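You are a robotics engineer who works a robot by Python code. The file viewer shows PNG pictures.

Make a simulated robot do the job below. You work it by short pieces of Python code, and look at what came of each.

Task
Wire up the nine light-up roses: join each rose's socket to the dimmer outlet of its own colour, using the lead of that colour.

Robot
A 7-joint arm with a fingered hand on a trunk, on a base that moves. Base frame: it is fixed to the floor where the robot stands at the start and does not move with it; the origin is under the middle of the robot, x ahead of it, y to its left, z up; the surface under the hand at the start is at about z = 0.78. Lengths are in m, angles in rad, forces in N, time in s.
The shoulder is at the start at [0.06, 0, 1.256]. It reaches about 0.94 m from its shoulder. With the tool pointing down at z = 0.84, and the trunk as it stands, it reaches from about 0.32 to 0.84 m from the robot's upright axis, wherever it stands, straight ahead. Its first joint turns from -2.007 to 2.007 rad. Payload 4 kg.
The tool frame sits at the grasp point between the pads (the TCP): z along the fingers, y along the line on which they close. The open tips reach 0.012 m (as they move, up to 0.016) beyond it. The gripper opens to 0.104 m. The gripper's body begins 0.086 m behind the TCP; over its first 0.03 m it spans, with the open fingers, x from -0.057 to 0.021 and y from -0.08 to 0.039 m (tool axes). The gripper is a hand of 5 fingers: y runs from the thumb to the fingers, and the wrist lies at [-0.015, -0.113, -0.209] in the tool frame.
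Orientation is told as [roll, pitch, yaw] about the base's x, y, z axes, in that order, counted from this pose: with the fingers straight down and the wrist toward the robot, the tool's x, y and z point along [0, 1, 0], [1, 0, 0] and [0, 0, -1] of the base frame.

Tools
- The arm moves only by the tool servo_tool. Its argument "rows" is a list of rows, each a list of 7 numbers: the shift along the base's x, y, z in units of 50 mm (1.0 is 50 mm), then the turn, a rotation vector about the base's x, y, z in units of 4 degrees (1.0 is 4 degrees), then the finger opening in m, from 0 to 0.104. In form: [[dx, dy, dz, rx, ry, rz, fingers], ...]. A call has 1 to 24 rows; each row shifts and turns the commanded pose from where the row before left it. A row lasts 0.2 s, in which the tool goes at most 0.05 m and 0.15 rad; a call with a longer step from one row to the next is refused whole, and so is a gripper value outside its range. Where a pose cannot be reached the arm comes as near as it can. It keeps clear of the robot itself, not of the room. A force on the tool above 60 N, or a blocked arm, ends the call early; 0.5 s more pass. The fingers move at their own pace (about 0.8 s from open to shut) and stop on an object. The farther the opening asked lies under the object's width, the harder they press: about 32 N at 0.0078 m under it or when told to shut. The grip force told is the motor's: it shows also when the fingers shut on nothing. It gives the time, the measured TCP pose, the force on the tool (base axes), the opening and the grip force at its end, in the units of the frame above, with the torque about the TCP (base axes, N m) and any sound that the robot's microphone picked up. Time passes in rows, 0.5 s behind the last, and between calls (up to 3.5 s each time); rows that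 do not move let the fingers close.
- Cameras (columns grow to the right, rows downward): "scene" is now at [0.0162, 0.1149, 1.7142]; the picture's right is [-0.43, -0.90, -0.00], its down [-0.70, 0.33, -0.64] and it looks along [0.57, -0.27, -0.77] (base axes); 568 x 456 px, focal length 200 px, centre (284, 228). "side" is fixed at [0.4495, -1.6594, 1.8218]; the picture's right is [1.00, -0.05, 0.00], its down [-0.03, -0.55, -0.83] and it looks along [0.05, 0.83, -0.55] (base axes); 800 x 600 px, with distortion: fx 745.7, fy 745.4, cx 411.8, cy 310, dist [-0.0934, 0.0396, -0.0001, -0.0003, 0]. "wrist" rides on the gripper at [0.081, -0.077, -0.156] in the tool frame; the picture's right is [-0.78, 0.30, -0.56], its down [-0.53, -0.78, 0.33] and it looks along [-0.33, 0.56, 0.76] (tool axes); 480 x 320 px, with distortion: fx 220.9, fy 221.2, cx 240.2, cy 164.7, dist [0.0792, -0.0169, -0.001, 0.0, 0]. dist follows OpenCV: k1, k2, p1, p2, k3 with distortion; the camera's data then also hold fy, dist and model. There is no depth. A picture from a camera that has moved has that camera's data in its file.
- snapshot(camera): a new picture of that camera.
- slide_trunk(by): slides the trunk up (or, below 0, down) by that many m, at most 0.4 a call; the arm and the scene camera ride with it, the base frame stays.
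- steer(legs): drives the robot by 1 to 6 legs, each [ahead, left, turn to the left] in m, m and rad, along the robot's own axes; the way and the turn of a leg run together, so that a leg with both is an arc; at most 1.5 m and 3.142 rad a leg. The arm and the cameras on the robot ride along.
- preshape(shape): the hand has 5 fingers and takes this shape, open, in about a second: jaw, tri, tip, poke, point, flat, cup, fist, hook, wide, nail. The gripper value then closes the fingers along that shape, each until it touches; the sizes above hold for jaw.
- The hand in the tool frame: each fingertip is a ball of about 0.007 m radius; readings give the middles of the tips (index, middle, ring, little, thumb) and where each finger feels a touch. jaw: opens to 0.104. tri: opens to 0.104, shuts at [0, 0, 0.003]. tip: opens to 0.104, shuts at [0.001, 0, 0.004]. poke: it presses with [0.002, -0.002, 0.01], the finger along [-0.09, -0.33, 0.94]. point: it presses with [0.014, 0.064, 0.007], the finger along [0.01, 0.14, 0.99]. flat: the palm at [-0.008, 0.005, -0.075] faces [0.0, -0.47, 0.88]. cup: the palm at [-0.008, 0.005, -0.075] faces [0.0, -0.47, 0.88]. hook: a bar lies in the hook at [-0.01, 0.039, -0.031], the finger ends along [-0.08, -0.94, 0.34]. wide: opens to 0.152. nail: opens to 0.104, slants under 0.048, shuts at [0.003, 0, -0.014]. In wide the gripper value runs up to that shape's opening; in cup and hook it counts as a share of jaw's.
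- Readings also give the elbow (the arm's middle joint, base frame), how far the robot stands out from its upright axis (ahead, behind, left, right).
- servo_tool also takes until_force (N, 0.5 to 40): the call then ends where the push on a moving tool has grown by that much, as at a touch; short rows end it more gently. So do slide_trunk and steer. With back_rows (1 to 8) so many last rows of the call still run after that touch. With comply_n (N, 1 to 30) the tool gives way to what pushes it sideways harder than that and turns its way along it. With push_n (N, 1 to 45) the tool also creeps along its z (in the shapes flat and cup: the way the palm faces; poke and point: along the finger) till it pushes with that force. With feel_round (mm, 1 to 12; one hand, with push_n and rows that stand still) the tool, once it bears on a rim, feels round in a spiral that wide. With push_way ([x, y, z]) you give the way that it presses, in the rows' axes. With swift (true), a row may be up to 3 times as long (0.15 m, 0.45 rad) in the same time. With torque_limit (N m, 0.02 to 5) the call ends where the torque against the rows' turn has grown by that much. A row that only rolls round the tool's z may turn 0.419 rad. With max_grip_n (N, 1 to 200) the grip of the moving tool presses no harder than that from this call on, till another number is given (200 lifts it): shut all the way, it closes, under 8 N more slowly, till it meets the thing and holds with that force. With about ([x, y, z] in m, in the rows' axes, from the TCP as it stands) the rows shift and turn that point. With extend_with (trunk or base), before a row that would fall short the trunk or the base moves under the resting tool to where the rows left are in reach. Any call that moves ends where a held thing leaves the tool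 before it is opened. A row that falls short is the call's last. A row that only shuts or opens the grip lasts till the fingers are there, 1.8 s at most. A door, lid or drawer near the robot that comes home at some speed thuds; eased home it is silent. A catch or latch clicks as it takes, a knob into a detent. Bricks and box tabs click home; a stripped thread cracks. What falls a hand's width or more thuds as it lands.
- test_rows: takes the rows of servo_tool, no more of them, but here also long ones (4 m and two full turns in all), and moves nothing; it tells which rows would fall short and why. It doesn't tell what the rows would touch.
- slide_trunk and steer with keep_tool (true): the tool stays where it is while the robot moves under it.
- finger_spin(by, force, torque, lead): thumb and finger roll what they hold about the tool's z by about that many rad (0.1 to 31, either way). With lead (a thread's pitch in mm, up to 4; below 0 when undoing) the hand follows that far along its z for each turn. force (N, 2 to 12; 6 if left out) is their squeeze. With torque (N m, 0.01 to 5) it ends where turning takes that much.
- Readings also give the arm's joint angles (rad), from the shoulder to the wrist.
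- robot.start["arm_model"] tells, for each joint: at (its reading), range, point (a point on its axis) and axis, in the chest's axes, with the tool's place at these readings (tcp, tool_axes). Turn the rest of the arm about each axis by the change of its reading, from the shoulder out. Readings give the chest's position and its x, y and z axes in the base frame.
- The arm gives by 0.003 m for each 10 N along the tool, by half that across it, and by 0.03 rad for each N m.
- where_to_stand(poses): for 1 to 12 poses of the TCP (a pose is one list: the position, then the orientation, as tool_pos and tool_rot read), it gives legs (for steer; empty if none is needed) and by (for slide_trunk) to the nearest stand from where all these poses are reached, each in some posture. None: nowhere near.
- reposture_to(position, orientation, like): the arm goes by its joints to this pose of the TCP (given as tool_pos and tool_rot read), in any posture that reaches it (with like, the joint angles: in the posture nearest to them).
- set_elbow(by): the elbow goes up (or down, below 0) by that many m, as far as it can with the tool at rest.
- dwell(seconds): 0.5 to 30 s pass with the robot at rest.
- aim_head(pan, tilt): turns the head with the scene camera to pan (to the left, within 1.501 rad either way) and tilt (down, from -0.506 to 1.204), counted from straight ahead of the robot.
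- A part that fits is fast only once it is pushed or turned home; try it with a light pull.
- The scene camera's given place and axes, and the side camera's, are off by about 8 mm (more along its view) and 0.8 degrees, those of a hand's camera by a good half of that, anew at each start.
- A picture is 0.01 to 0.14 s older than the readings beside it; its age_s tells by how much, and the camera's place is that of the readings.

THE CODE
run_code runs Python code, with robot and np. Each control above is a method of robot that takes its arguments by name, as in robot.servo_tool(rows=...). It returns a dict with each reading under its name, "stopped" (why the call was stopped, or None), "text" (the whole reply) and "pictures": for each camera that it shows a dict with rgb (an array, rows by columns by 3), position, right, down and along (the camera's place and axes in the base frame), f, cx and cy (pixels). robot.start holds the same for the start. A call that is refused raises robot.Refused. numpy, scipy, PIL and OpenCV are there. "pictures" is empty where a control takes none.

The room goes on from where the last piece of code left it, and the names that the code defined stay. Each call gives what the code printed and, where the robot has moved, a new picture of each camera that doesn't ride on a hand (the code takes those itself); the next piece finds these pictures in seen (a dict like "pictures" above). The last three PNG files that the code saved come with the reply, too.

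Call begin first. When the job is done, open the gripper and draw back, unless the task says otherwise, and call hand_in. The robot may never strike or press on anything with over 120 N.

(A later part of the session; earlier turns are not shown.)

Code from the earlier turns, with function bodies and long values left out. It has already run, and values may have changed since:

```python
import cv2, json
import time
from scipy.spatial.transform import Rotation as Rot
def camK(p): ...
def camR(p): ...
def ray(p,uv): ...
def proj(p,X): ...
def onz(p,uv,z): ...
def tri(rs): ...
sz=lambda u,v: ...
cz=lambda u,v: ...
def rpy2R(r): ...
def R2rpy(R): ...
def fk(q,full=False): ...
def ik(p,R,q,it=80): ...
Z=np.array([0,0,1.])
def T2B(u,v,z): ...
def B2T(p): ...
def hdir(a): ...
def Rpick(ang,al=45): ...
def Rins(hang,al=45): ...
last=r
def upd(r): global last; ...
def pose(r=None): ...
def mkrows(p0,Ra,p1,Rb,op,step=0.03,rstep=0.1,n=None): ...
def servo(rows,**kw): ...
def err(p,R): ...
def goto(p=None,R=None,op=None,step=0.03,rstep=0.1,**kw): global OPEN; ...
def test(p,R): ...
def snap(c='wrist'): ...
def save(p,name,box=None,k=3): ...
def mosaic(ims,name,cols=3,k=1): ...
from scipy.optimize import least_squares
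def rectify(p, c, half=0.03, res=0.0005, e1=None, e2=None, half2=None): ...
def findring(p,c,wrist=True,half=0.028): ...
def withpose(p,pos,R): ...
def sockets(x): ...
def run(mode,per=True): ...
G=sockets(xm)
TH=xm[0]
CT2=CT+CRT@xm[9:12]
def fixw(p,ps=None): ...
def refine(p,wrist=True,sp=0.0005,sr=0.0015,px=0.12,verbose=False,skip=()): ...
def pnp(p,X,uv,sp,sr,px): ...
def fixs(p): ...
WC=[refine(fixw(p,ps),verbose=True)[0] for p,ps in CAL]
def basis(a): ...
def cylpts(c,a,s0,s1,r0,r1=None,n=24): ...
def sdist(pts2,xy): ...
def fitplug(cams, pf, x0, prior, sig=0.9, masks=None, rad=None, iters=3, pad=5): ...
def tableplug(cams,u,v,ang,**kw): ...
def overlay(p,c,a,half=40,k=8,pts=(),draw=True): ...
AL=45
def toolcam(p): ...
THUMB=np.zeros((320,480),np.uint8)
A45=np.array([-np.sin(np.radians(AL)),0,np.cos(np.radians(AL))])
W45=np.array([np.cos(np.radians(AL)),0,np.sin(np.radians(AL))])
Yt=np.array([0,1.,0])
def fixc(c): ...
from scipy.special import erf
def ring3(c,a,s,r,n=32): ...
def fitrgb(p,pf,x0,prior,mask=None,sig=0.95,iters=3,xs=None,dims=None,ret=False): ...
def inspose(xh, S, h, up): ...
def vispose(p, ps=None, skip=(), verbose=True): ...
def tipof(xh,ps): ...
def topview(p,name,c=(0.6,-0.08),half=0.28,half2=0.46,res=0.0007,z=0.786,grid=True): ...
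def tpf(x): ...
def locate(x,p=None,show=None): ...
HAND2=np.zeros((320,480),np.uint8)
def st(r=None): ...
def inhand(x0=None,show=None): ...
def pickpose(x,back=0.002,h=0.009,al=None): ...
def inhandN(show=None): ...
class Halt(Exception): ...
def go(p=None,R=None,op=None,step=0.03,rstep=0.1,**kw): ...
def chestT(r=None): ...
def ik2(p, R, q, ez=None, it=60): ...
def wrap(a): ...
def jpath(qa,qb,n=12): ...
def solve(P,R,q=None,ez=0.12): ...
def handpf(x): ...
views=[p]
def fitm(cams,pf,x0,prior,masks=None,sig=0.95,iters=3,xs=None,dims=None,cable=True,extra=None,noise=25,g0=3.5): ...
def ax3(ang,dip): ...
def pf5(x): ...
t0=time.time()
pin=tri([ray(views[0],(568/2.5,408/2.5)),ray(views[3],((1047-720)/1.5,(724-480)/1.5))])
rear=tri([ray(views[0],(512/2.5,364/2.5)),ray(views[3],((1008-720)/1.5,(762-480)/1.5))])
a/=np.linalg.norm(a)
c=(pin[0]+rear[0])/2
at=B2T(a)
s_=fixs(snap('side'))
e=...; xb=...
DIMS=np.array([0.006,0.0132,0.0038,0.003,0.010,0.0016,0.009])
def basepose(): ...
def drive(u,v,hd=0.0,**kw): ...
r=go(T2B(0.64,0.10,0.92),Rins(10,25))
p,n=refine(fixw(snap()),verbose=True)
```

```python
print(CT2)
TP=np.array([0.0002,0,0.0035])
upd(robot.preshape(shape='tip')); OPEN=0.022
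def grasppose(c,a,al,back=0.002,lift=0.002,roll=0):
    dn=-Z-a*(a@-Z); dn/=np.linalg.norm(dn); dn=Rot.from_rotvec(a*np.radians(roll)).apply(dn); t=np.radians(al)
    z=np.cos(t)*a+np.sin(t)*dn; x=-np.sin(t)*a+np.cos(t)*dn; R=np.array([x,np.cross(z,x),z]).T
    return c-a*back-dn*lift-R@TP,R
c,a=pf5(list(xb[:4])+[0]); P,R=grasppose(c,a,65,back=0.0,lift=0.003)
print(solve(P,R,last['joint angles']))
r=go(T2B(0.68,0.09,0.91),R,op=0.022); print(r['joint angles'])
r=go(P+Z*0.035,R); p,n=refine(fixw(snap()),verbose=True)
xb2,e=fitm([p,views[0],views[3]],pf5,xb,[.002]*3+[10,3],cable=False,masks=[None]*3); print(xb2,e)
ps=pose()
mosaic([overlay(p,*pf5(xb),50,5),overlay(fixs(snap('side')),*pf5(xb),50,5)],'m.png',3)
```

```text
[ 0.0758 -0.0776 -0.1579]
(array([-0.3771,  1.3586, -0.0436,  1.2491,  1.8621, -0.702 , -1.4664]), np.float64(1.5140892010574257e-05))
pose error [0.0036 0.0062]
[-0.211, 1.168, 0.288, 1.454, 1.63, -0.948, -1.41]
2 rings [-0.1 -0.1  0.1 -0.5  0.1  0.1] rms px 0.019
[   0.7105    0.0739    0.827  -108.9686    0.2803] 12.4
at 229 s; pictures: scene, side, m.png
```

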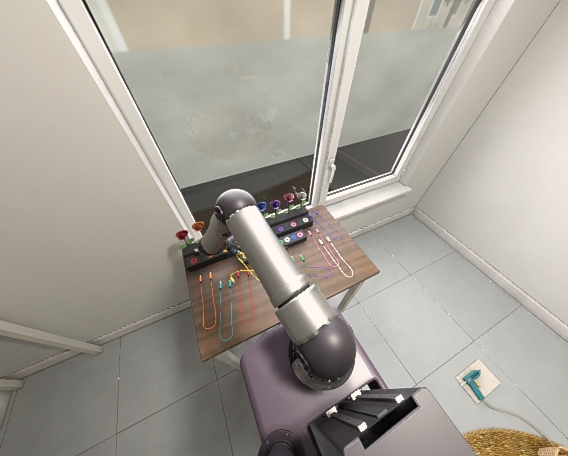

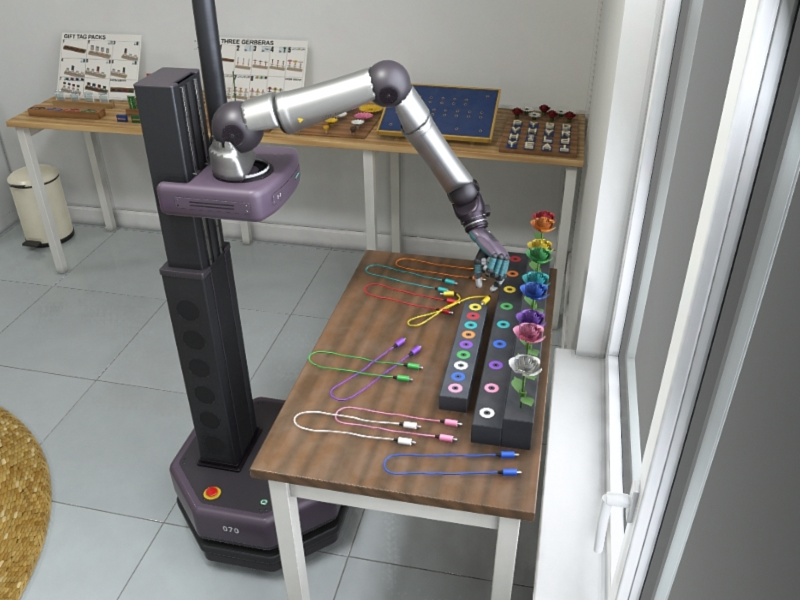

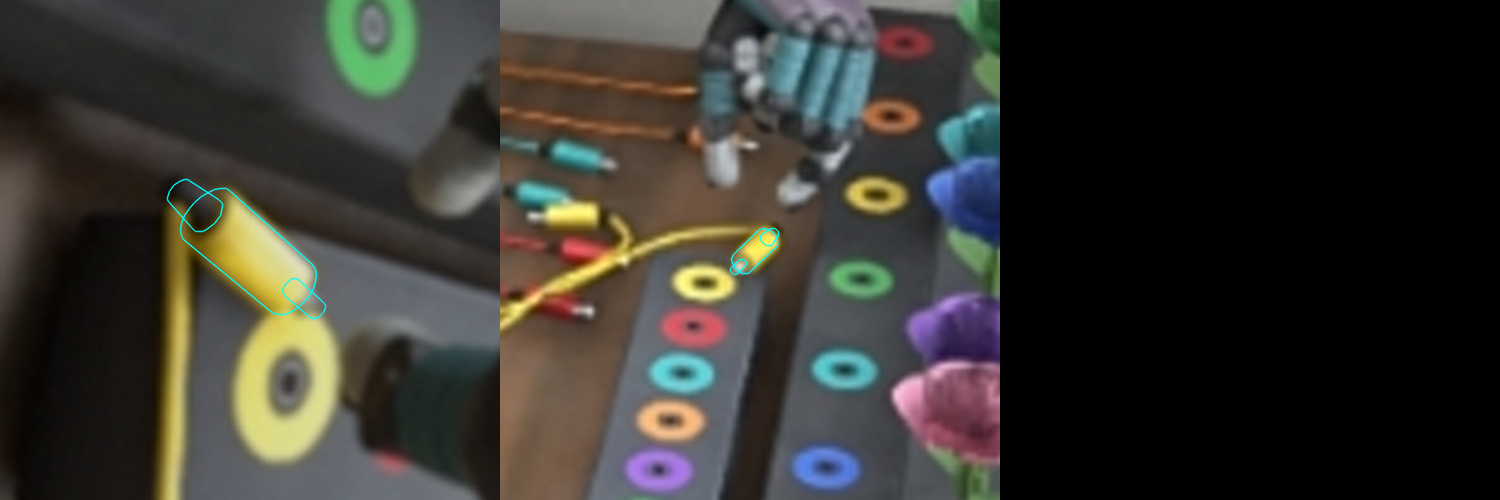

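```python
def nudge(P,R=None,op=None):
    p0,Ra=pose(); return servo(mkrows(p0,Ra,P,Ra if R is None else R,OPEN,n=1))
c,a=pf5(list(xb2[:4])+[0]); P,R=grasppose(c,a,65,back=0.0,lift=0.003)
r=go(P+Z*0.012,R,step=0.012)
d=P-pose()[0]; d[2]=0
r=servo([list(np.r_[d/0.05,0,0,0,OPEN])]+[[0,0,-0.02,0,0,0,OPEN]]*13,until_force=2.0); st(); print(B2T(P))
if abs(pose()[0][2]-P[2])<0.003:
    OPEN=0.0; r=servo([[0,0,0,0,0,0,0.0]],max_grip_n=8); st()
    r=go(pose()[0]+Z*0.025,step=0.013); st()
    P,R=grasppose(T2B(0.605,-0.02,0.7868),hdir(-10),65,back=0,lift=0.003)
    r=go(T2B(0.61,-0.015,0.85),R,rstep=0.14); st()
    r=go(P+Z*0.001,R,step=0.02); st()
    OPEN=0.024; r=servo([[0,0,0,0,0,0,OPEN]]); r=go(P+Z*0.06)
save(snap(),'w.png',k=2)
```

```text
t 232.8 uvz [0.7115 0.0758 0.833 ] F [ 0.2  0.3 -0.3] op 0.0232 grip 0.0 tips [[-0.0005, 0.018, 0.0041], [0.0001, -0.0197, 0.0036]] touch None 
[0.7109 0.0751 0.8333]
t 234.5 uvz [0.7116 0.0758 0.8331] F [ 0.1 -0.1  0.3] op 0.0092 grip 8.0 tips [[0.0009, 0.0095, 0.0036], [0.0, -0.0112, 0.0031]] touch [[0.0022, 0.0056, 0.0056], None, None, None, [0.001, -0.0059, 0.0034]] 
t 235.5 uvz [0.7104 0.076  0.8571] F [ 0.6  0.2 -0.6] op 0.0092 grip 7.6 tips [[0.0009, 0.0095, 0.0036], [0.0, -0.0112, 0.0031]] touch [[0.0013, 0.0061, 0.0053], None, None, None, [0.0014, -0.0058, 0.0044]] 
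pose error [0.0038 0.0045]
t 239.4 uvz [ 0.6126 -0.015   0.8528] F [ 0.6 -0.8  0.2] op 0.0087 grip 8.2 tips [[0.0009, 0.0095, 0.0036], [0.0, -0.0112, 0.0031]] touch [[0.0024, 0.0054, 0.0039], None, None, None, [0.0012, -0.0065, 0.0036]] 
t 240.5 uvz [ 0.6037 -0.0199  0.7927] F [0.1 0.8 1.6] op 0.0086 grip 7.8 tips [[0.0009, 0.0095, 0.0036], [0.0013, -0.012, 0.0029]] touch [[0.0014, 0.0057, 0.0054], None, None, None, [0.0006, -0.0044, 0.0033]] 
pose error [0.0049 0.    ]
at 243 s; pictures: scene, side, w.png
```

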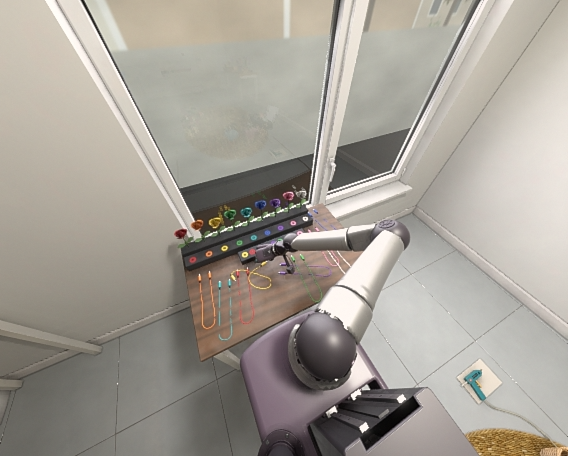

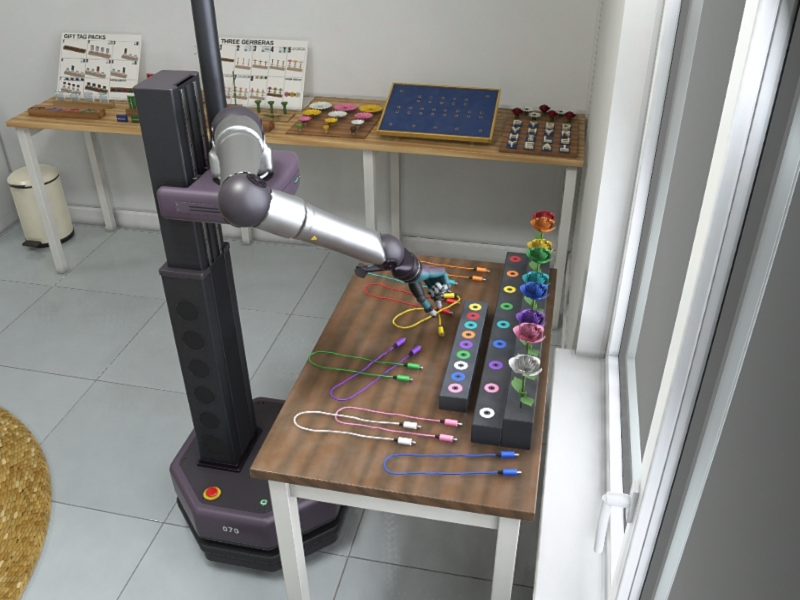

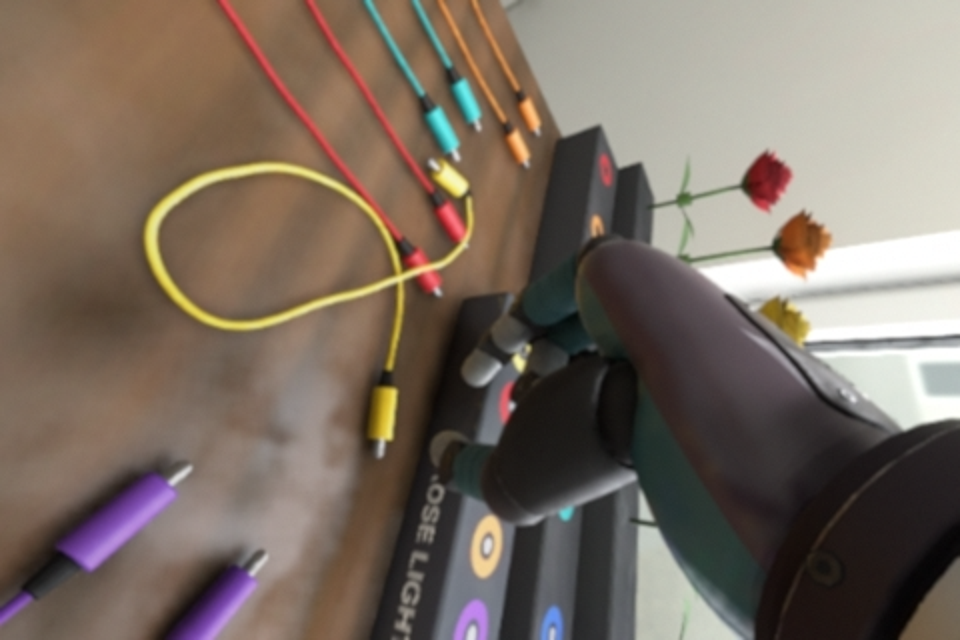

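```python
def setAL(al):
    global AL,A45,W45
    AL=al; A45=np.array([-np.sin(np.radians(AL)),0,np.cos(np.radians(AL))]); W45=np.array([np.cos(np.radians(AL)),0,np.sin(np.radians(AL))])
setAL(35); ZA=0.7872
def handpf(x):
    a=np.radians(x[3]); b=np.radians(x[4]); ax=np.array([-np.sin(a)*np.cos(b),np.sin(b),np.cos(a)*np.cos(b)])
    return TP+W45*x[0]+Yt*x[1]+ax*x[2],ax
def tpf(x): return T2B(x[0],x[1],ZA),hdir(x[2])
def locate(x,p=None,show=None,rings=True):
    p=p or fixw(snap())
    if rings: p=refine(p)[0]
    x1,e1=fitplug([p],tpf,x,[0.01,0.01,20],masks=[HAND2])
    x2,e2=fitm([p],tpf,x1,[0.003,0.003,8],[HAND2])
    if show is not None: show.append(overlay(p,*tpf(x2),40,6))
    print('located',x1,x2,e2); return x2
p=fixw(snap()); a_=onz(p,(380/2,455/2),ZA); b_=onz(p,(386/2,372/2),ZA); d_=B2T(a_-b_); x=np.r_[B2T((a_+b_)/2)[:2],np.degrees(np.arctan2(d_[1],d_[0]))]; print(x)
sh=[]; x=locate(x,p,sh)
P,R=grasppose(*tpf(x),AL,back=0.002,lift=0.001); print(solve(P,R,last['joint angles']))
r=go(pose()[0]+Z*0.03); r=go(P+Z*0.08,R,op=0.024,rstep=0.12); x=locate(x,show=sh)
P,R=grasppose(*tpf(x),AL,back=0.002,lift=0.001); r=go(P+Z*0.03,R); x=locate(x,show=sh); print(r['joint angles'])
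mosaic(sh,'m.png',3); save(snap('side'),'s.png',(300,200,560,400),4)
```

```text
[  0.6159  -0.0226 -70.6875]
located [  0.6164  -0.0217 -78.937 ] [  0.616   -0.0225 -76.2436] 7.9
(array([-0.3081,  1.5038,  0.0195,  1.6531,  0.9004, -1.1198, -1.1711]), np.float64(1.2776532921879866e-05))
pose error [0.0048 0.0073]
located [  0.6153  -0.0225 -78.1373] [  0.6163  -0.0218 -77.1429] 12.9
located [  0.6158  -0.023  -76.1827] [  0.6145  -0.0201 -70.5636] 18.7
[-0.086, 1.449, 0.251, 1.719, 0.792, -1.281, -1.344]
at 249 s; pictures: scene, side, m.png, s.png
```

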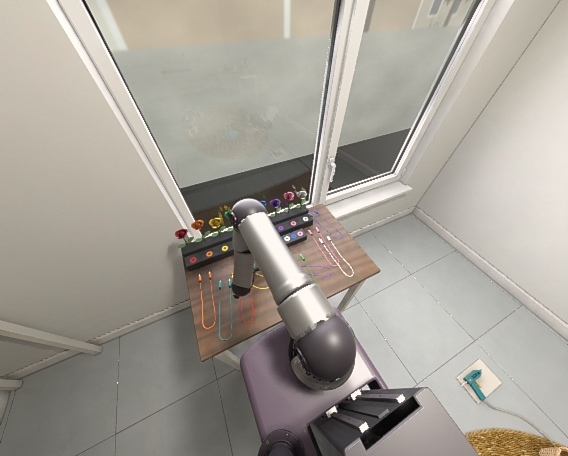

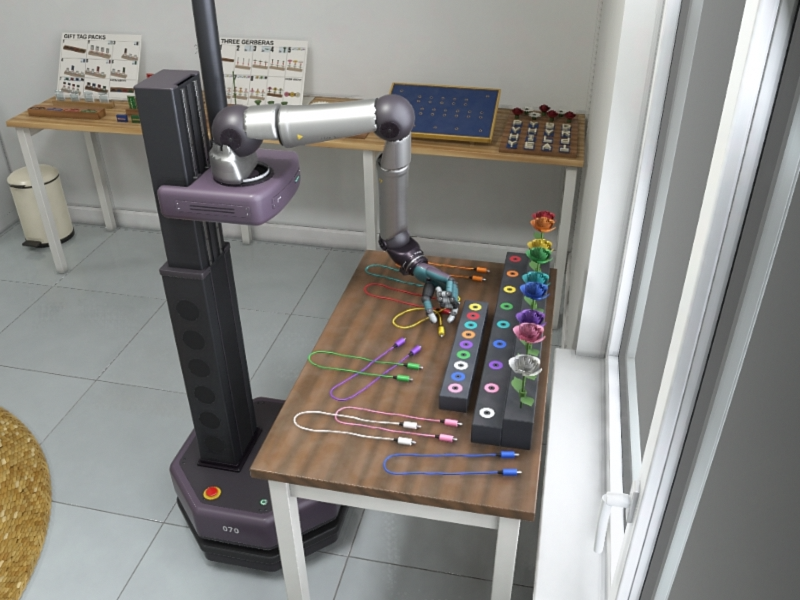

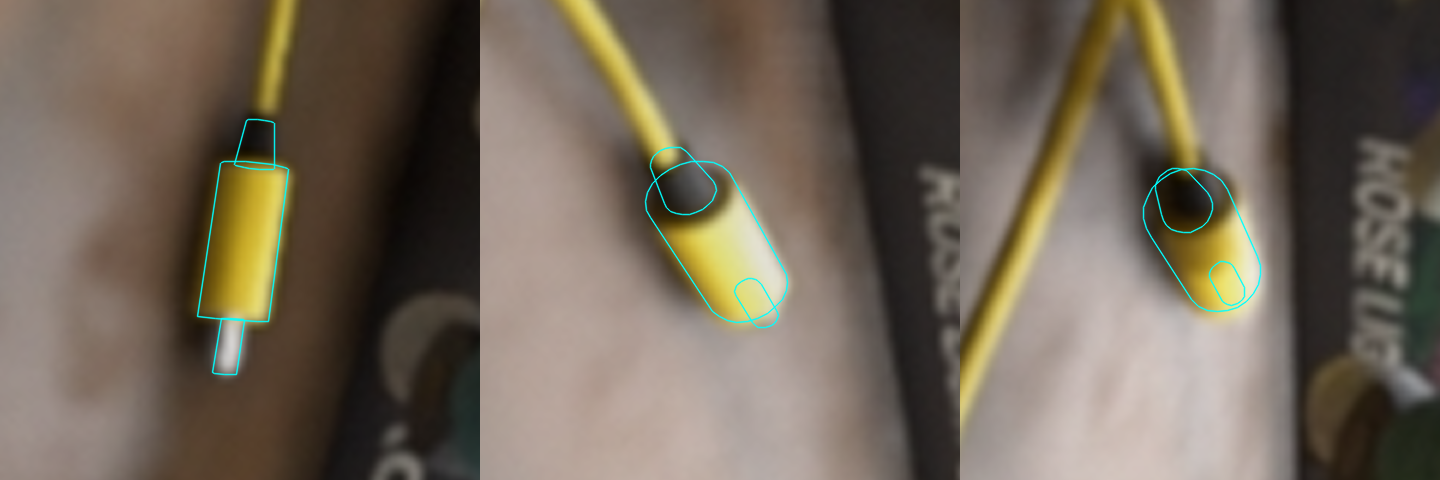

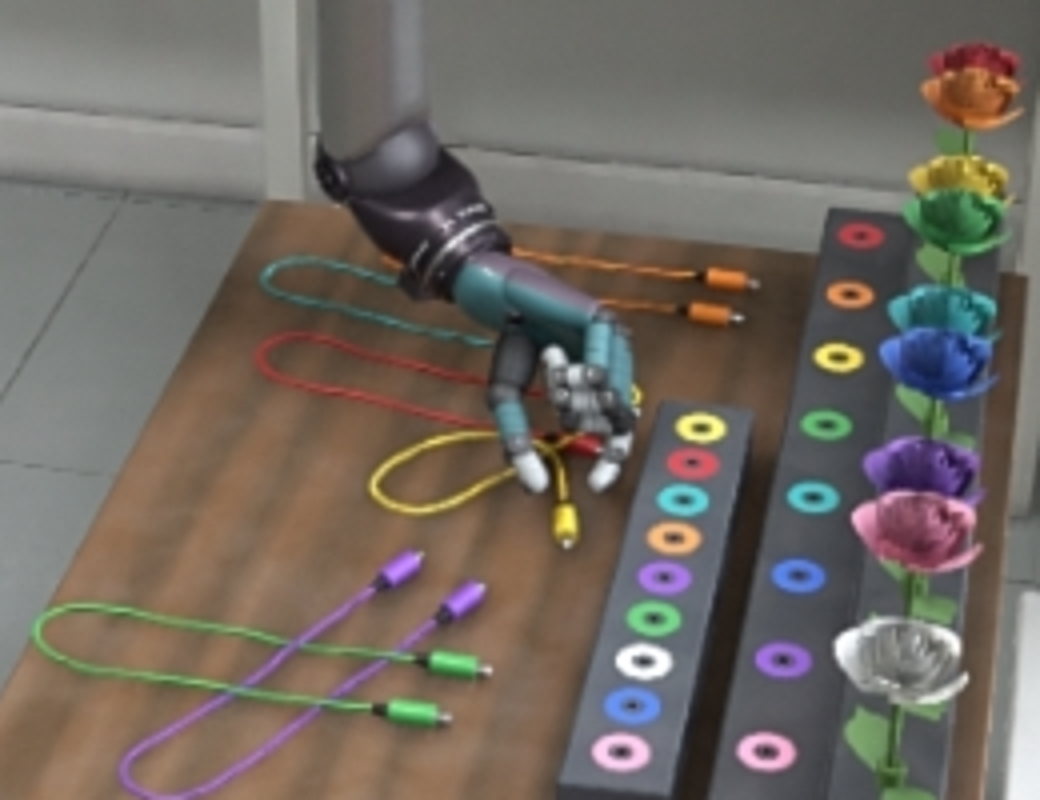

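```python
x=np.array([0.616,-0.0222,-76.6])
def descend_close(x,back=0.002,grip=12,press=0.0,z=None):
    global OPEN
    c,a=tpf(x)
    if z: c=c+Z*(z-c[2])
    P,R=grasppose(c,a,AL,back=back,lift=0.001)
    go(P+Z*0.007,R,step=0.015)
    d=P-pose()[0]; d[2]=0
    r=servo([list(np.r_[d/0.05,0,0,0,OPEN])]+[[0,0,-0.02,0,0,0,OPEN]]*13,until_force=2.0); st()
    if abs(pose()[0][2]-P[2])>0.003: raise Halt('touch at %.4f, expected %.4f'%(pose()[0][2],P[2]))
    OPEN=0.0; r=servo([[0,0,-press/0.05,0,0,0,0.0]],max_grip_n=grip); st()
    ps=pose(); q=ps[1].T@(c-ps[0])-TP; x0=np.array([q@W45,(r['fingertips'][0][1]+r['fingertips'][4][1])/2,q@A45,AL,0]); print('expected in hand',x0)
    return x0
def inhand(x0,show=None,side=False,pri=(0.0005,0.0004,0.0005,8,5)):
    p=toolcam(snap()); xh,e=fitm([p],handpf,x0,pri,[THUMB]); print('in hand',xh,e)
    if show is not None: show.append(overlay(p,*handpf(xh),30,8))
    return xh
def sidetool():
    s=fixs(snap('side')); pp,RR=pose(); return withpose(s,RR.T@(s['position']-pp),RR.T@camR(s))
x0=descend_close(x); sh=[]; ims=[toolcam(snap())]
r=go(pose()[0]+Z*0.05,step=0.025); st(); ims.append(toolcam(snap()))
r=go(T2B(0.59,-0.03,0.85),Rins(20,AL),rstep=0.14); st(); ims.append(toolcam(snap()))
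r=go(T2B(0.60,-0.04,0.825),Rins(-60,AL),rstep=0.14); st(); ims.append(toolcam(snap())); s_=sidetool()
for p in ims:
    xh,e=fitm([p],handpf,x0,(0.0005,0.0004,0.0005,8,5),[THUMB]); print(xh,e)
mosaic([overlay(ims[1],*handpf(xh),30,8),overlay(p,*handpf(xh),30,8),overlay(s_,*handpf(xh),20,12)],'m.png',3)
```

```text
STOPPED: stopped in row 11: the force on the tool changed by as much as was asked; the commanded pose now lies on the row's line, as far along as the tool got
t 252.7 uvz [ 0.6154 -0.0171  0.7895] F [-0.3  0.3 -0.8] op 0.0236 grip 7.9 tips [[0.0005, 0.0121, 0.0026], [0.0017, -0.0122, 0.0005]] touch [[0.0013, 0.0064, 0.0022], None, None, None, [0.0028, -0.0062, 0.002]] 
t 253.6 uvz [ 0.6141 -0.0176  0.7896] F [-0.2  0.1  0.1] op 0.0169 grip 5.7 tips [[0.0012, 0.0107, 0.0034], [-0.0001, -0.0123, 0.0018]] touch [[0.0007, 0.0056, 0.0032], None, None, None, [0.0009, -0.0065, 0.0022]] 
expected in hand [ 0.0002 -0.0008  0.0022 35.      0.    ]
t 254.8 uvz [ 0.6149 -0.0174  0.8397] F [-0.6 -0.4 -0.3] op 0.0163 grip 5.3 tips [[0.0012, 0.0107, 0.0034], [-0.0001, -0.0123, 0.0018]] touch [[0.0016, 0.0056, 0.0031], None, None, None, [0.0011, -0.0064, 0.0036]] 
t 258.4 uvz [ 0.5902 -0.0299  0.8504] F [0.8 0.6 0.4] op 0.0145 grip 5.6 tips [[0.0012, 0.0107, 0.0034], [-0.0001, -0.0123, 0.0018]] touch [[0.002, 0.0059, 0.0026], None, None, None, [0.001, -0.0064, 0.0028]] 
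t 261.3 uvz [ 0.5981 -0.0402  0.8249] F [-0.2 -0.1  0.6] op 0.0142 grip 5.5 tips [[0.0012, 0.0107, 0.0034], [0.0015, -0.0127, 0.0021]] touch [[0.002, 0.0063, 0.003], None, None, None, [0.0021, -0.0057, 0.0024]] 
[  0.0002  -0.0014   0.01    69.3194 -31.8429] 12.1
[  0.0004  -0.0019   0.0094  72.9396 -29.184 ] 12.1
[ 0.0021  0.0012  0.0049 37.8913  0.0959] 12.3
[ 0.0031  0.0022  0.0065 35.7699  2.5024] 11.1
at 261 s; pictures: scene, side, m.png
```

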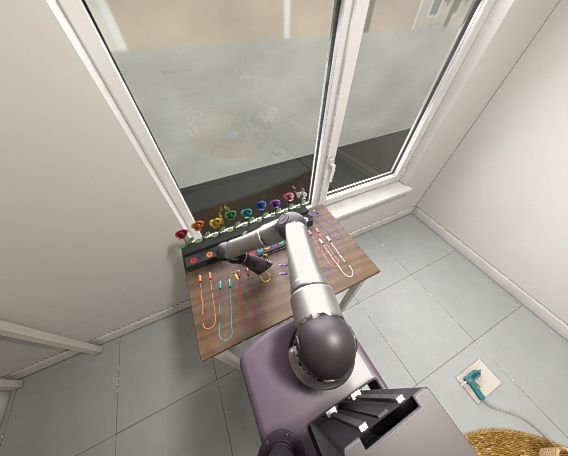

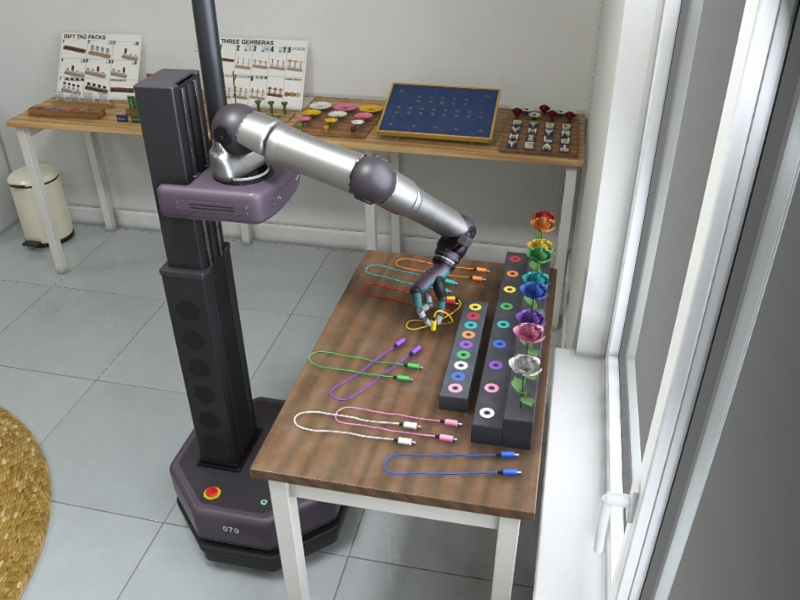

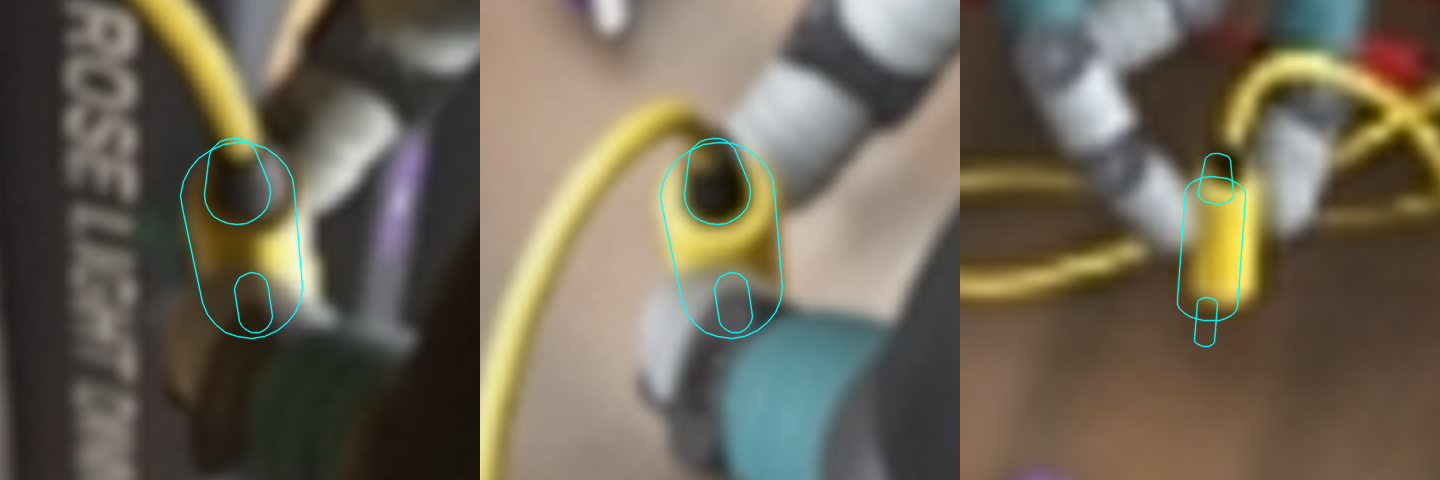

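```python
pw=ims[3]
print('side only',fitm([s_],handpf,x0,(0.0003,0.003,0.003,2,8),sig=0.7,cable=False,g0=5))
for pri in [(0.002,0.002,0.002,8,8),(0.0001,0.0001,0.0001,8,8)]:
    print('wrist',fitm([pw],handpf,x0,pri,[THUMB],cable=False))
xj,e=fitm([pw,s_],handpf,x0,(0.002,0.002,0.002,8,8),[THUMB,None],sig=[.95,.7],cable=False); print('joint',xj,e)
def withmask(p,m):
    q=dict(p); im=p['rgb'].copy(); im[m>0]=(im[m>0]*0.6+np.array([100,0,0])).astype(np.uint8); q['rgb']=im; return q
tips=[np.array(last['fingertips'][i]) for i in (0,4)]
mosaic([overlay(withmask(pw,THUMB),*handpf(xj),24,10),overlay(pw,*handpf(x0),24,10,pts=tips),overlay(s_,*handpf(xj),20,12,pts=tips)],'m.png',3)
```

```text
side only (array([ 0.0002, -0.0007,  0.0044, 34.8041, -0.3628]), 14.4)
wrist (array([ 0.0044,  0.0048,  0.0127, 33.0309,  8.0486]), 10.9)
wrist (array([ 0.0027,  0.0012,  0.0022, 33.7576,  6.5805]), 13.5)
joint [ 0.0027  0.0007  0.0029 34.3399  3.1998] 14.3
at 261 s; pictures: m.png
```

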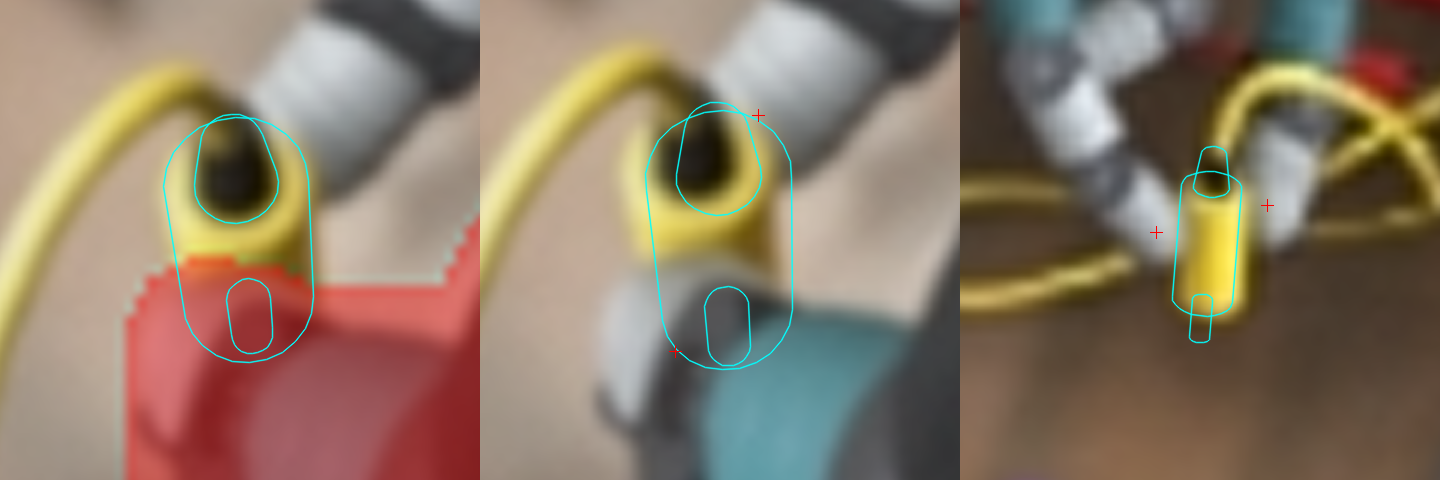

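```python
xh=np.array([0.002,-0.0003,0.0035,34.5,1.5]); sh=[]
def look2():
    sh.append(overlay(toolcam(snap()),*handpf(xh),22,8)); sh.append(overlay(sidetool(),*handpf(xh),22,8,draw=False))
r=servo([[0,0,0,0,0,0,0.0]],max_grip_n=24); st()
print('tip',B2T(tipof(xh,pose())))
r=go(pose()[0]-Z*(tipof(xh,pose())[2]-0.785))
r=servo([[0,0,-0.02,0,0,0,0.0]]*8,until_force=1.5); st(); print('tip',B2T(tipof(xh,pose()))); look2()
for F in (3,6,9):
    if not last.get('touch'): break
    r=servo([[0,0,0,0,0,0,0.0]]*4,push_n=F,push_way=[0,0,-1]); st(); print('tip',B2T(tipof(xh,pose()))); look2()
mosaic(sh[0::2]+sh[1::2],'m.png',len(sh)//2)
```

```text
t 262.1 uvz [ 0.5985 -0.0406  0.8252] F [ 0.  -0.   0.2] op 0.0105 grip 11.2 tips [[0.0015, 0.0098, 0.0026], [-0.0004, -0.0108, 0.0016]] touch [[0.0022, 0.0059, 0.0046], None, None, None, [0.0009, -0.0059, 0.0035]] 
tip [ 0.6002 -0.0446  0.7968]
STOPPED: stopped in row 8: the force on the tool changed by as much as was asked; the commanded pose now lies on the row's line, as far along as the tool got
t 264.9 uvz [ 0.5983 -0.0404  0.8082] F [0.3 0.4 0.1] op 0.0116 grip 12.4 tips [[0.0015, 0.0098, 0.0026], [-0.0003, -0.0111, 0.0019]] touch [[0.0019, 0.0053, 0.0044], None, None, None, [0.0022, -0.0058, 0.0029]] 
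tip [ 0.5999 -0.0445  0.7798]
t 266.4 uvz [ 0.6002 -0.0397  0.8081] F [-0.4 -0.2  2.6] op 0.0098 grip 23.8 tips [[0.0007, 0.0091, 0.0035], [0.0, -0.0103, 0.0021]] touch [[0.0015, 0.0061, 0.0038], None, None, None, [0.002, -0.0041, 0.0022]] 
tip [ 0.6019 -0.0438  0.7797]
t 267.4 uvz [ 0.6002 -0.0397  0.8081] F [-0.9 -0.6  5.2] op 0.0096 grip 23.8 tips [[0.0012, 0.0099, 0.0027], [0.0, -0.0103, 0.0021]] touch [[0.002, 0.0059, 0.004], None, None, None, [0.0024, -0.0048, 0.0028]] 
tip [ 0.6018 -0.0439  0.7797]
t 268.6 uvz [ 0.6    -0.0397  0.8078] F [-1.1 -0.   8. ] op 0.0096 grip 24.0 tips [[0.0012, 0.0099, 0.0027], [0.0012, -0.009, 0.0022]] touch [[0.0021, 0.0064, 0.0041], None, None, None, [0.0025, -0.0052, 0.0033]] 
tip [ 0.6017 -0.0438  0.7794]
at 269 s; pictures: scene, side, m.png
```

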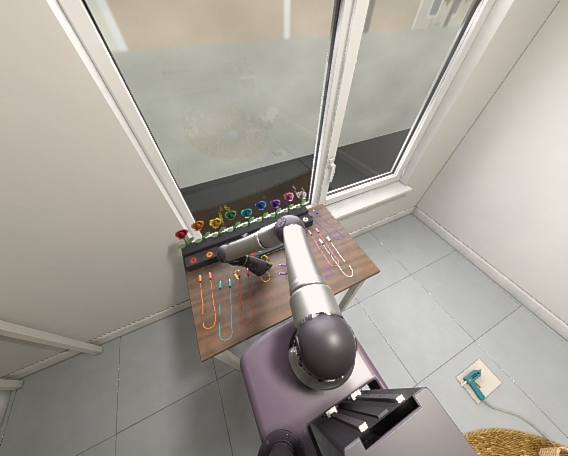

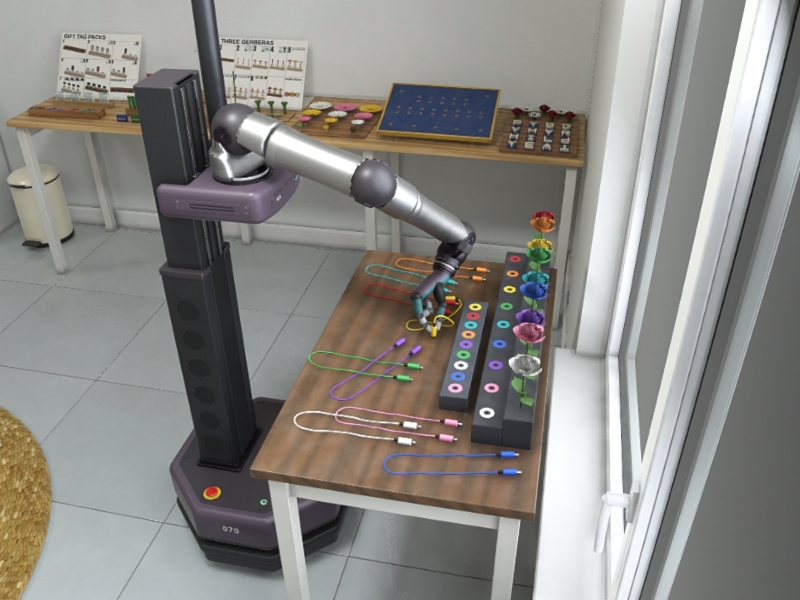

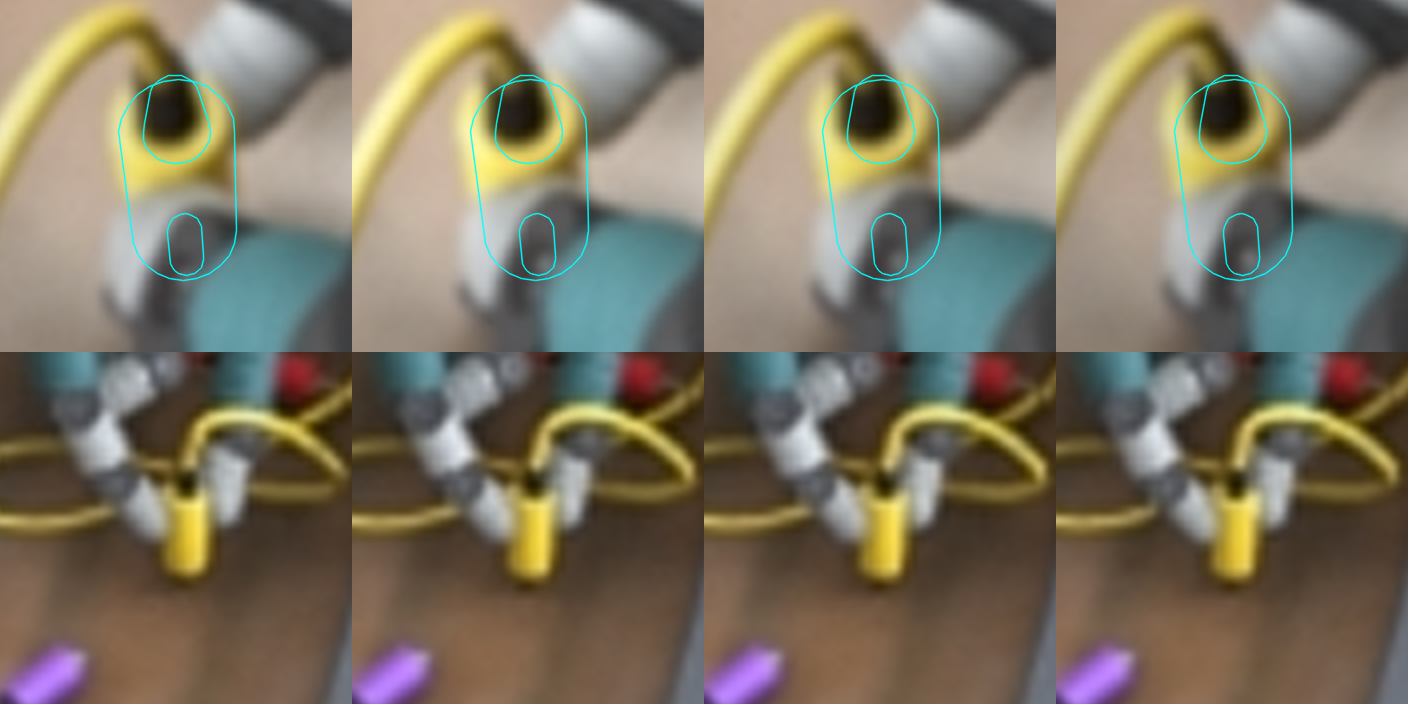

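```python
r=servo([[0,0,0.1,0,0,0,0.0]]+[[0,0,0.5,0,0,0,0.0]]*2,max_grip_n=12); st()
S=G[('d','yellow')]; H=-60
P,R=inspose(xh,S,H,0.018); go(P,R)
P,R=inspose(xh,S,H,0.004); r=go(P,R,step=0.015); st()
p=fixw(snap()); vp=vispose(p); print('tip-socket mm, by readings',B2T(tipof(xh,pose())-S)*1000,'by rings',B2T(tipof(xh,vp)-S)*1000)
pw=toolcam(p); s_=sidetool(); s1=fixs(snap('side')); ps=pose(); c,a=handpf(xh)
print(fitm([pw],handpf,xh,(0.0005,0.0001,0.0001,8,5),[THUMB],cable=False))
mosaic([overlay(pw,c,a,30,8),overlay(s1,ps[0]+ps[1]@c,ps[1]@a,20,12,pts=[S]),overlay(s1,ps[0]+ps[1]@c,ps[1]@a,20,12,draw=False)],'m.png',3)
```

```text
t 269.9 uvz [ 0.5987 -0.0409  0.8587] F [-0.3  0.4 -0.1] op 0.0114 grip 5.3 tips [[0.0012, 0.0099, 0.0027], [0.0002, -0.0113, 0.0032]] touch [[0.0023, 0.005, 0.0043], None, None, None, [0.0021, -0.0059, 0.0034]] 
t 272.5 uvz [0.6869 0.0523 0.8525] F [-0.6 -0.2 -0.1] op 0.0115 grip 5.3 tips [[0.0003, 0.011, 0.0031], [0.0011, -0.011, 0.0036]] touch [[0.0021, 0.0052, 0.0039], None, None, None, [0.0026, -0.0058, 0.0035]] 
12 rings [ 0.1 -0.9  0.5 -0.4  1.4 -0.2] rms px 0.053
tip-socket mm, by readings [ 1.0206 -0.1221  3.1131] by rings [ 2.2027 -1.5828  3.3641]
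(array([ 0.0031, -0.0002,  0.0035, 40.4149, -2.0399]), 13.9)
at 273 s; pictures: scene, side, m.png
```

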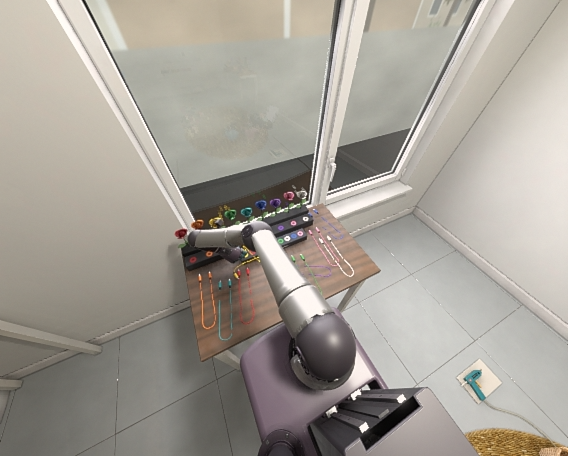

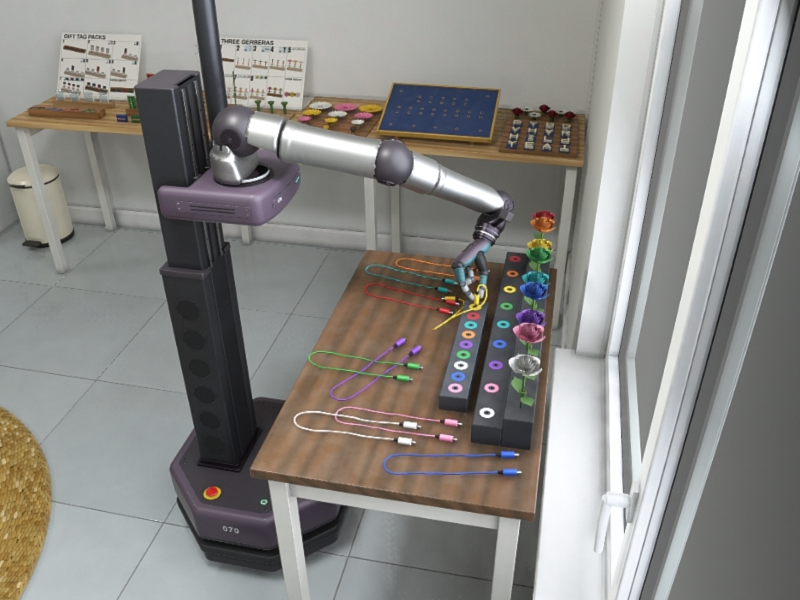

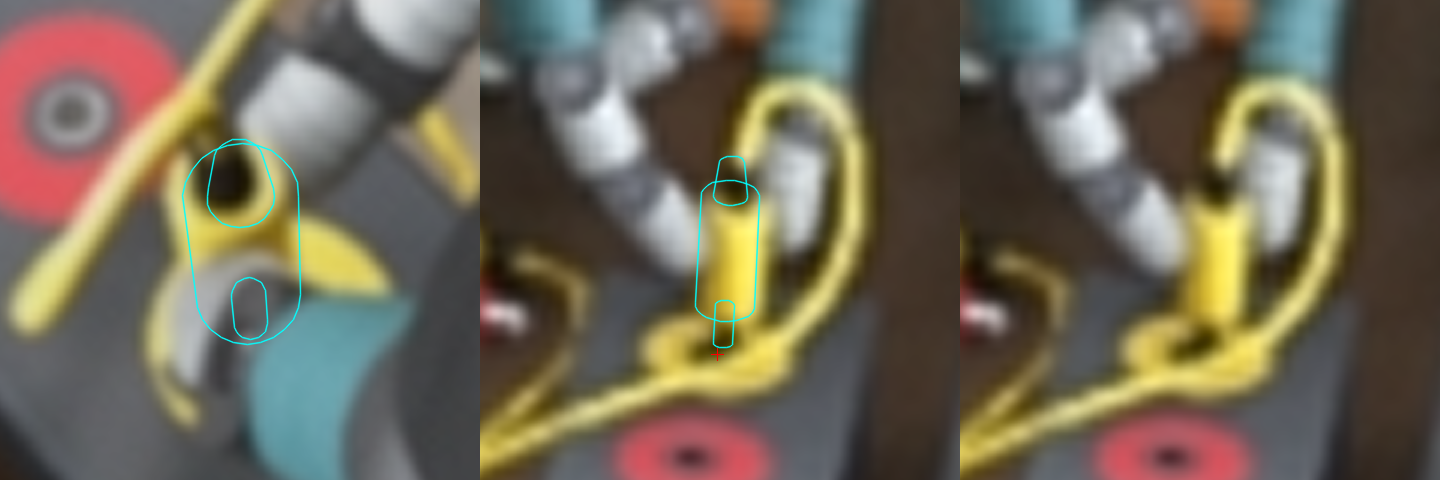

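```python
xh=np.array([0.0031,-0.0002,0.0035,40.0,-2.0])
off=vp[0]-pose()[0]; print('vision minus readings',off)
dtip=tipof(xh,vp)-tipof(xh,pose())
P,R=inspose(xh,S-dtip,H,0.003); r=nudge(P,R)
p=fixw(snap()); vp=vispose(p); print('tip-socket mm, by readings',B2T(tipof(xh,pose())-S)*1000,'by rings',B2T(tipof(xh,vp)-S)*1000)
d=S-tipof(xh,vp); d[2]=0; z0=tipof(xh,vp)[2]-pose()[0][2]
r=servo([list(np.r_[d/0.05,0,0,0,0.0])]+[[0,0,-0.02,0,0,0,0.0]]*12,until_force=1.5,max_grip_n=20); st()
p=fixw(snap()); vp=vispose(p); print('tip-socket mm, by readings',B2T(tipof(xh,pose())-S)*1000,'by rings',B2T(tipof(xh,vp)-S)*1000)
pw=toolcam(p); s1=fixs(snap('side')); ps=vp; c,a=handpf(xh)
mosaic([overlay(pw,c,a,30,8),overlay(s1,ps[0]+ps[1]@c,ps[1]@a,20,12,pts=[S]),overlay(s1,ps[0]+ps[1]@c,ps[1]@a,20,12,draw=False)],'m.png',3)
```

```text
vision minus readings [ 0.0008 -0.0017  0.0003]
13 rings [ 0.7 -0.4 -0.4 -0.4  0.6 -0.3] rms px 0.067
tip-socket mm, by readings [-0.6586  0.7045  3.2098] by rings [ 0.0238 -0.1899  3.6344]
STOPPED: stopped in row 10: the held thing left the tool; the commanded pose is now the measured one
t 275.7 uvz [0.6854 0.056  0.8459] F [-0.6 -0.1  0.3] op 0.0003 grip 8.9 tips [[0.0007, 0.0072, 0.0049], [-0.0001, -0.0067, 0.0027]] touch None 
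13 rings [ 0.7 -0.5  0.  -0.2  1.5  1. ] rms px 0.073
tip-socket mm, by readings [ 0.0759  2.1752 -2.9794] by rings [ 0.7065  0.7785 -2.4263]
at 276 s; pictures: scene, side, m.png
```

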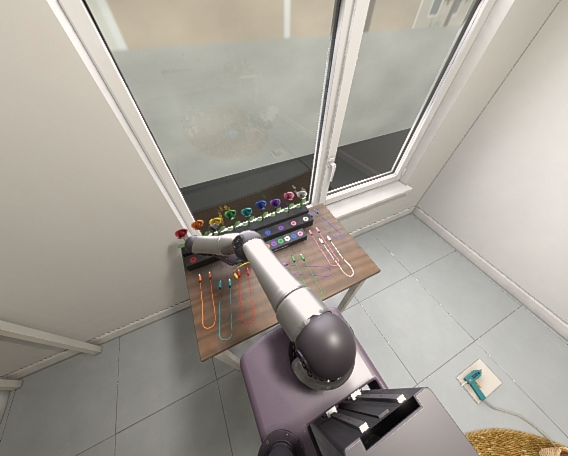

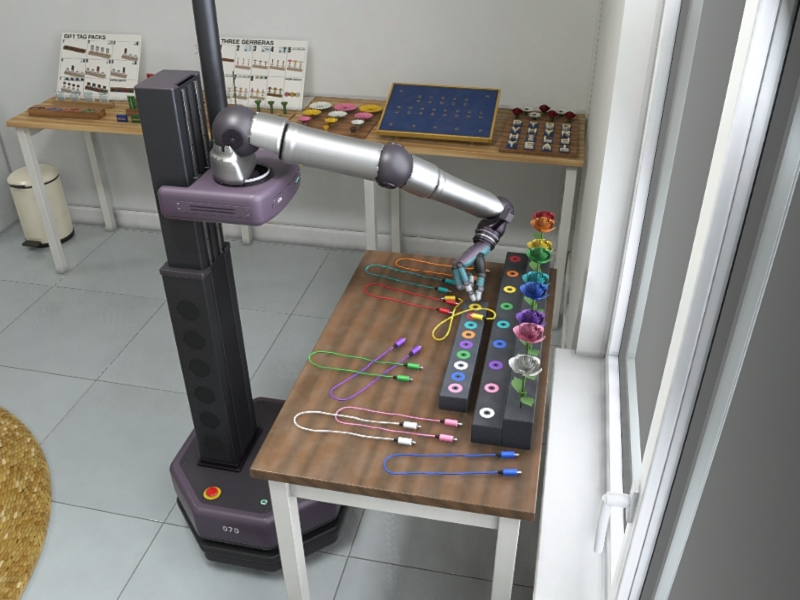

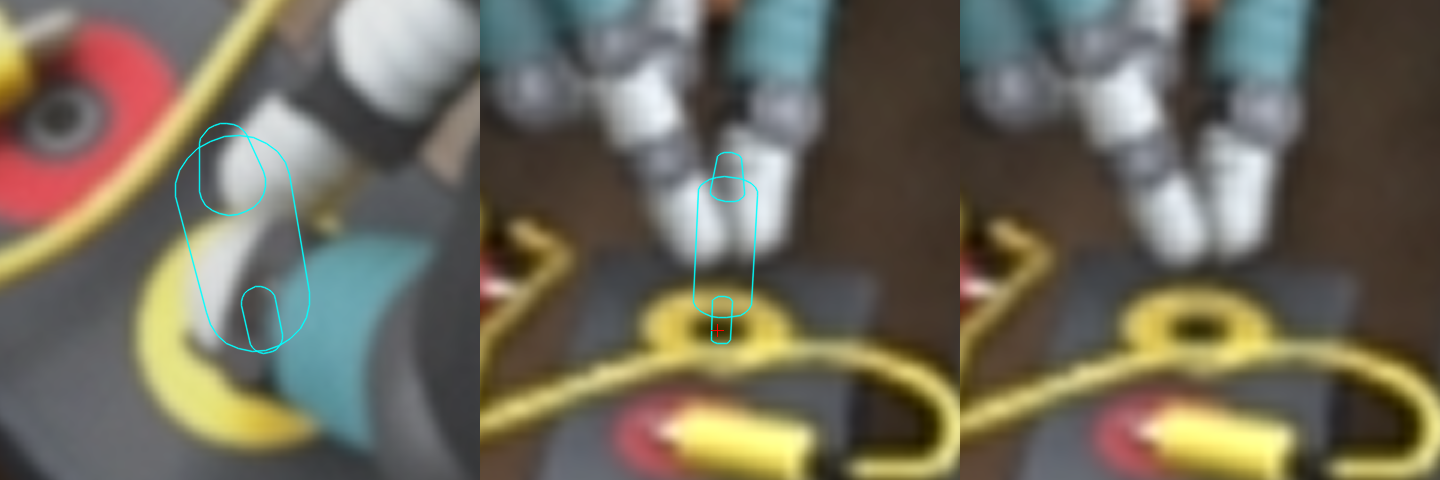

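```python
r=go(pose()[0]+Z*0.05,op=0.024)
R=grasppose(np.zeros(3),hdir(180),88)[1]
print(solve(T2B(0.69,0.01,0.90),R,last['joint angles']))
r=go(T2B(0.68,0.05,0.92),R,rstep=0.12); print(r['joint angles'])
p,n=refine(fixw(snap()),verbose=True); s1=fixs(snap('side'))
xb,e=fitm([p,s1],pf5,[0.69,0.003,0.8275,175,0],[.01,.01,.001,20,2],sig=[.95,.7],masks=[HAND2,None],g0=7,iters=4); print(xb,e)
save(p,'w.png',k=2); mosaic([overlay(p,*pf5(xb),40,6),overlay(s1,*pf5(xb),30,8)],'m.png',2)
```

```text
(array([-0.1114,  1.2219,  0.1727,  1.2312,  2.2266, -1.1035, -0.7874]), np.float64(5.374537241208499e-09))
pose error [0.003 0.004]
[0.208, 1.4, 0.925, 1.248, 1.613, -1.581, -0.606]
15 rings [-0.5 -0.2 -0.2 -1.3  2.4 -0.6] rms px 0.09
[  0.701   -0.003    0.8282 167.9242   1.4263] 8.0
at 280 s; pictures: scene, side, w.png, m.png
```

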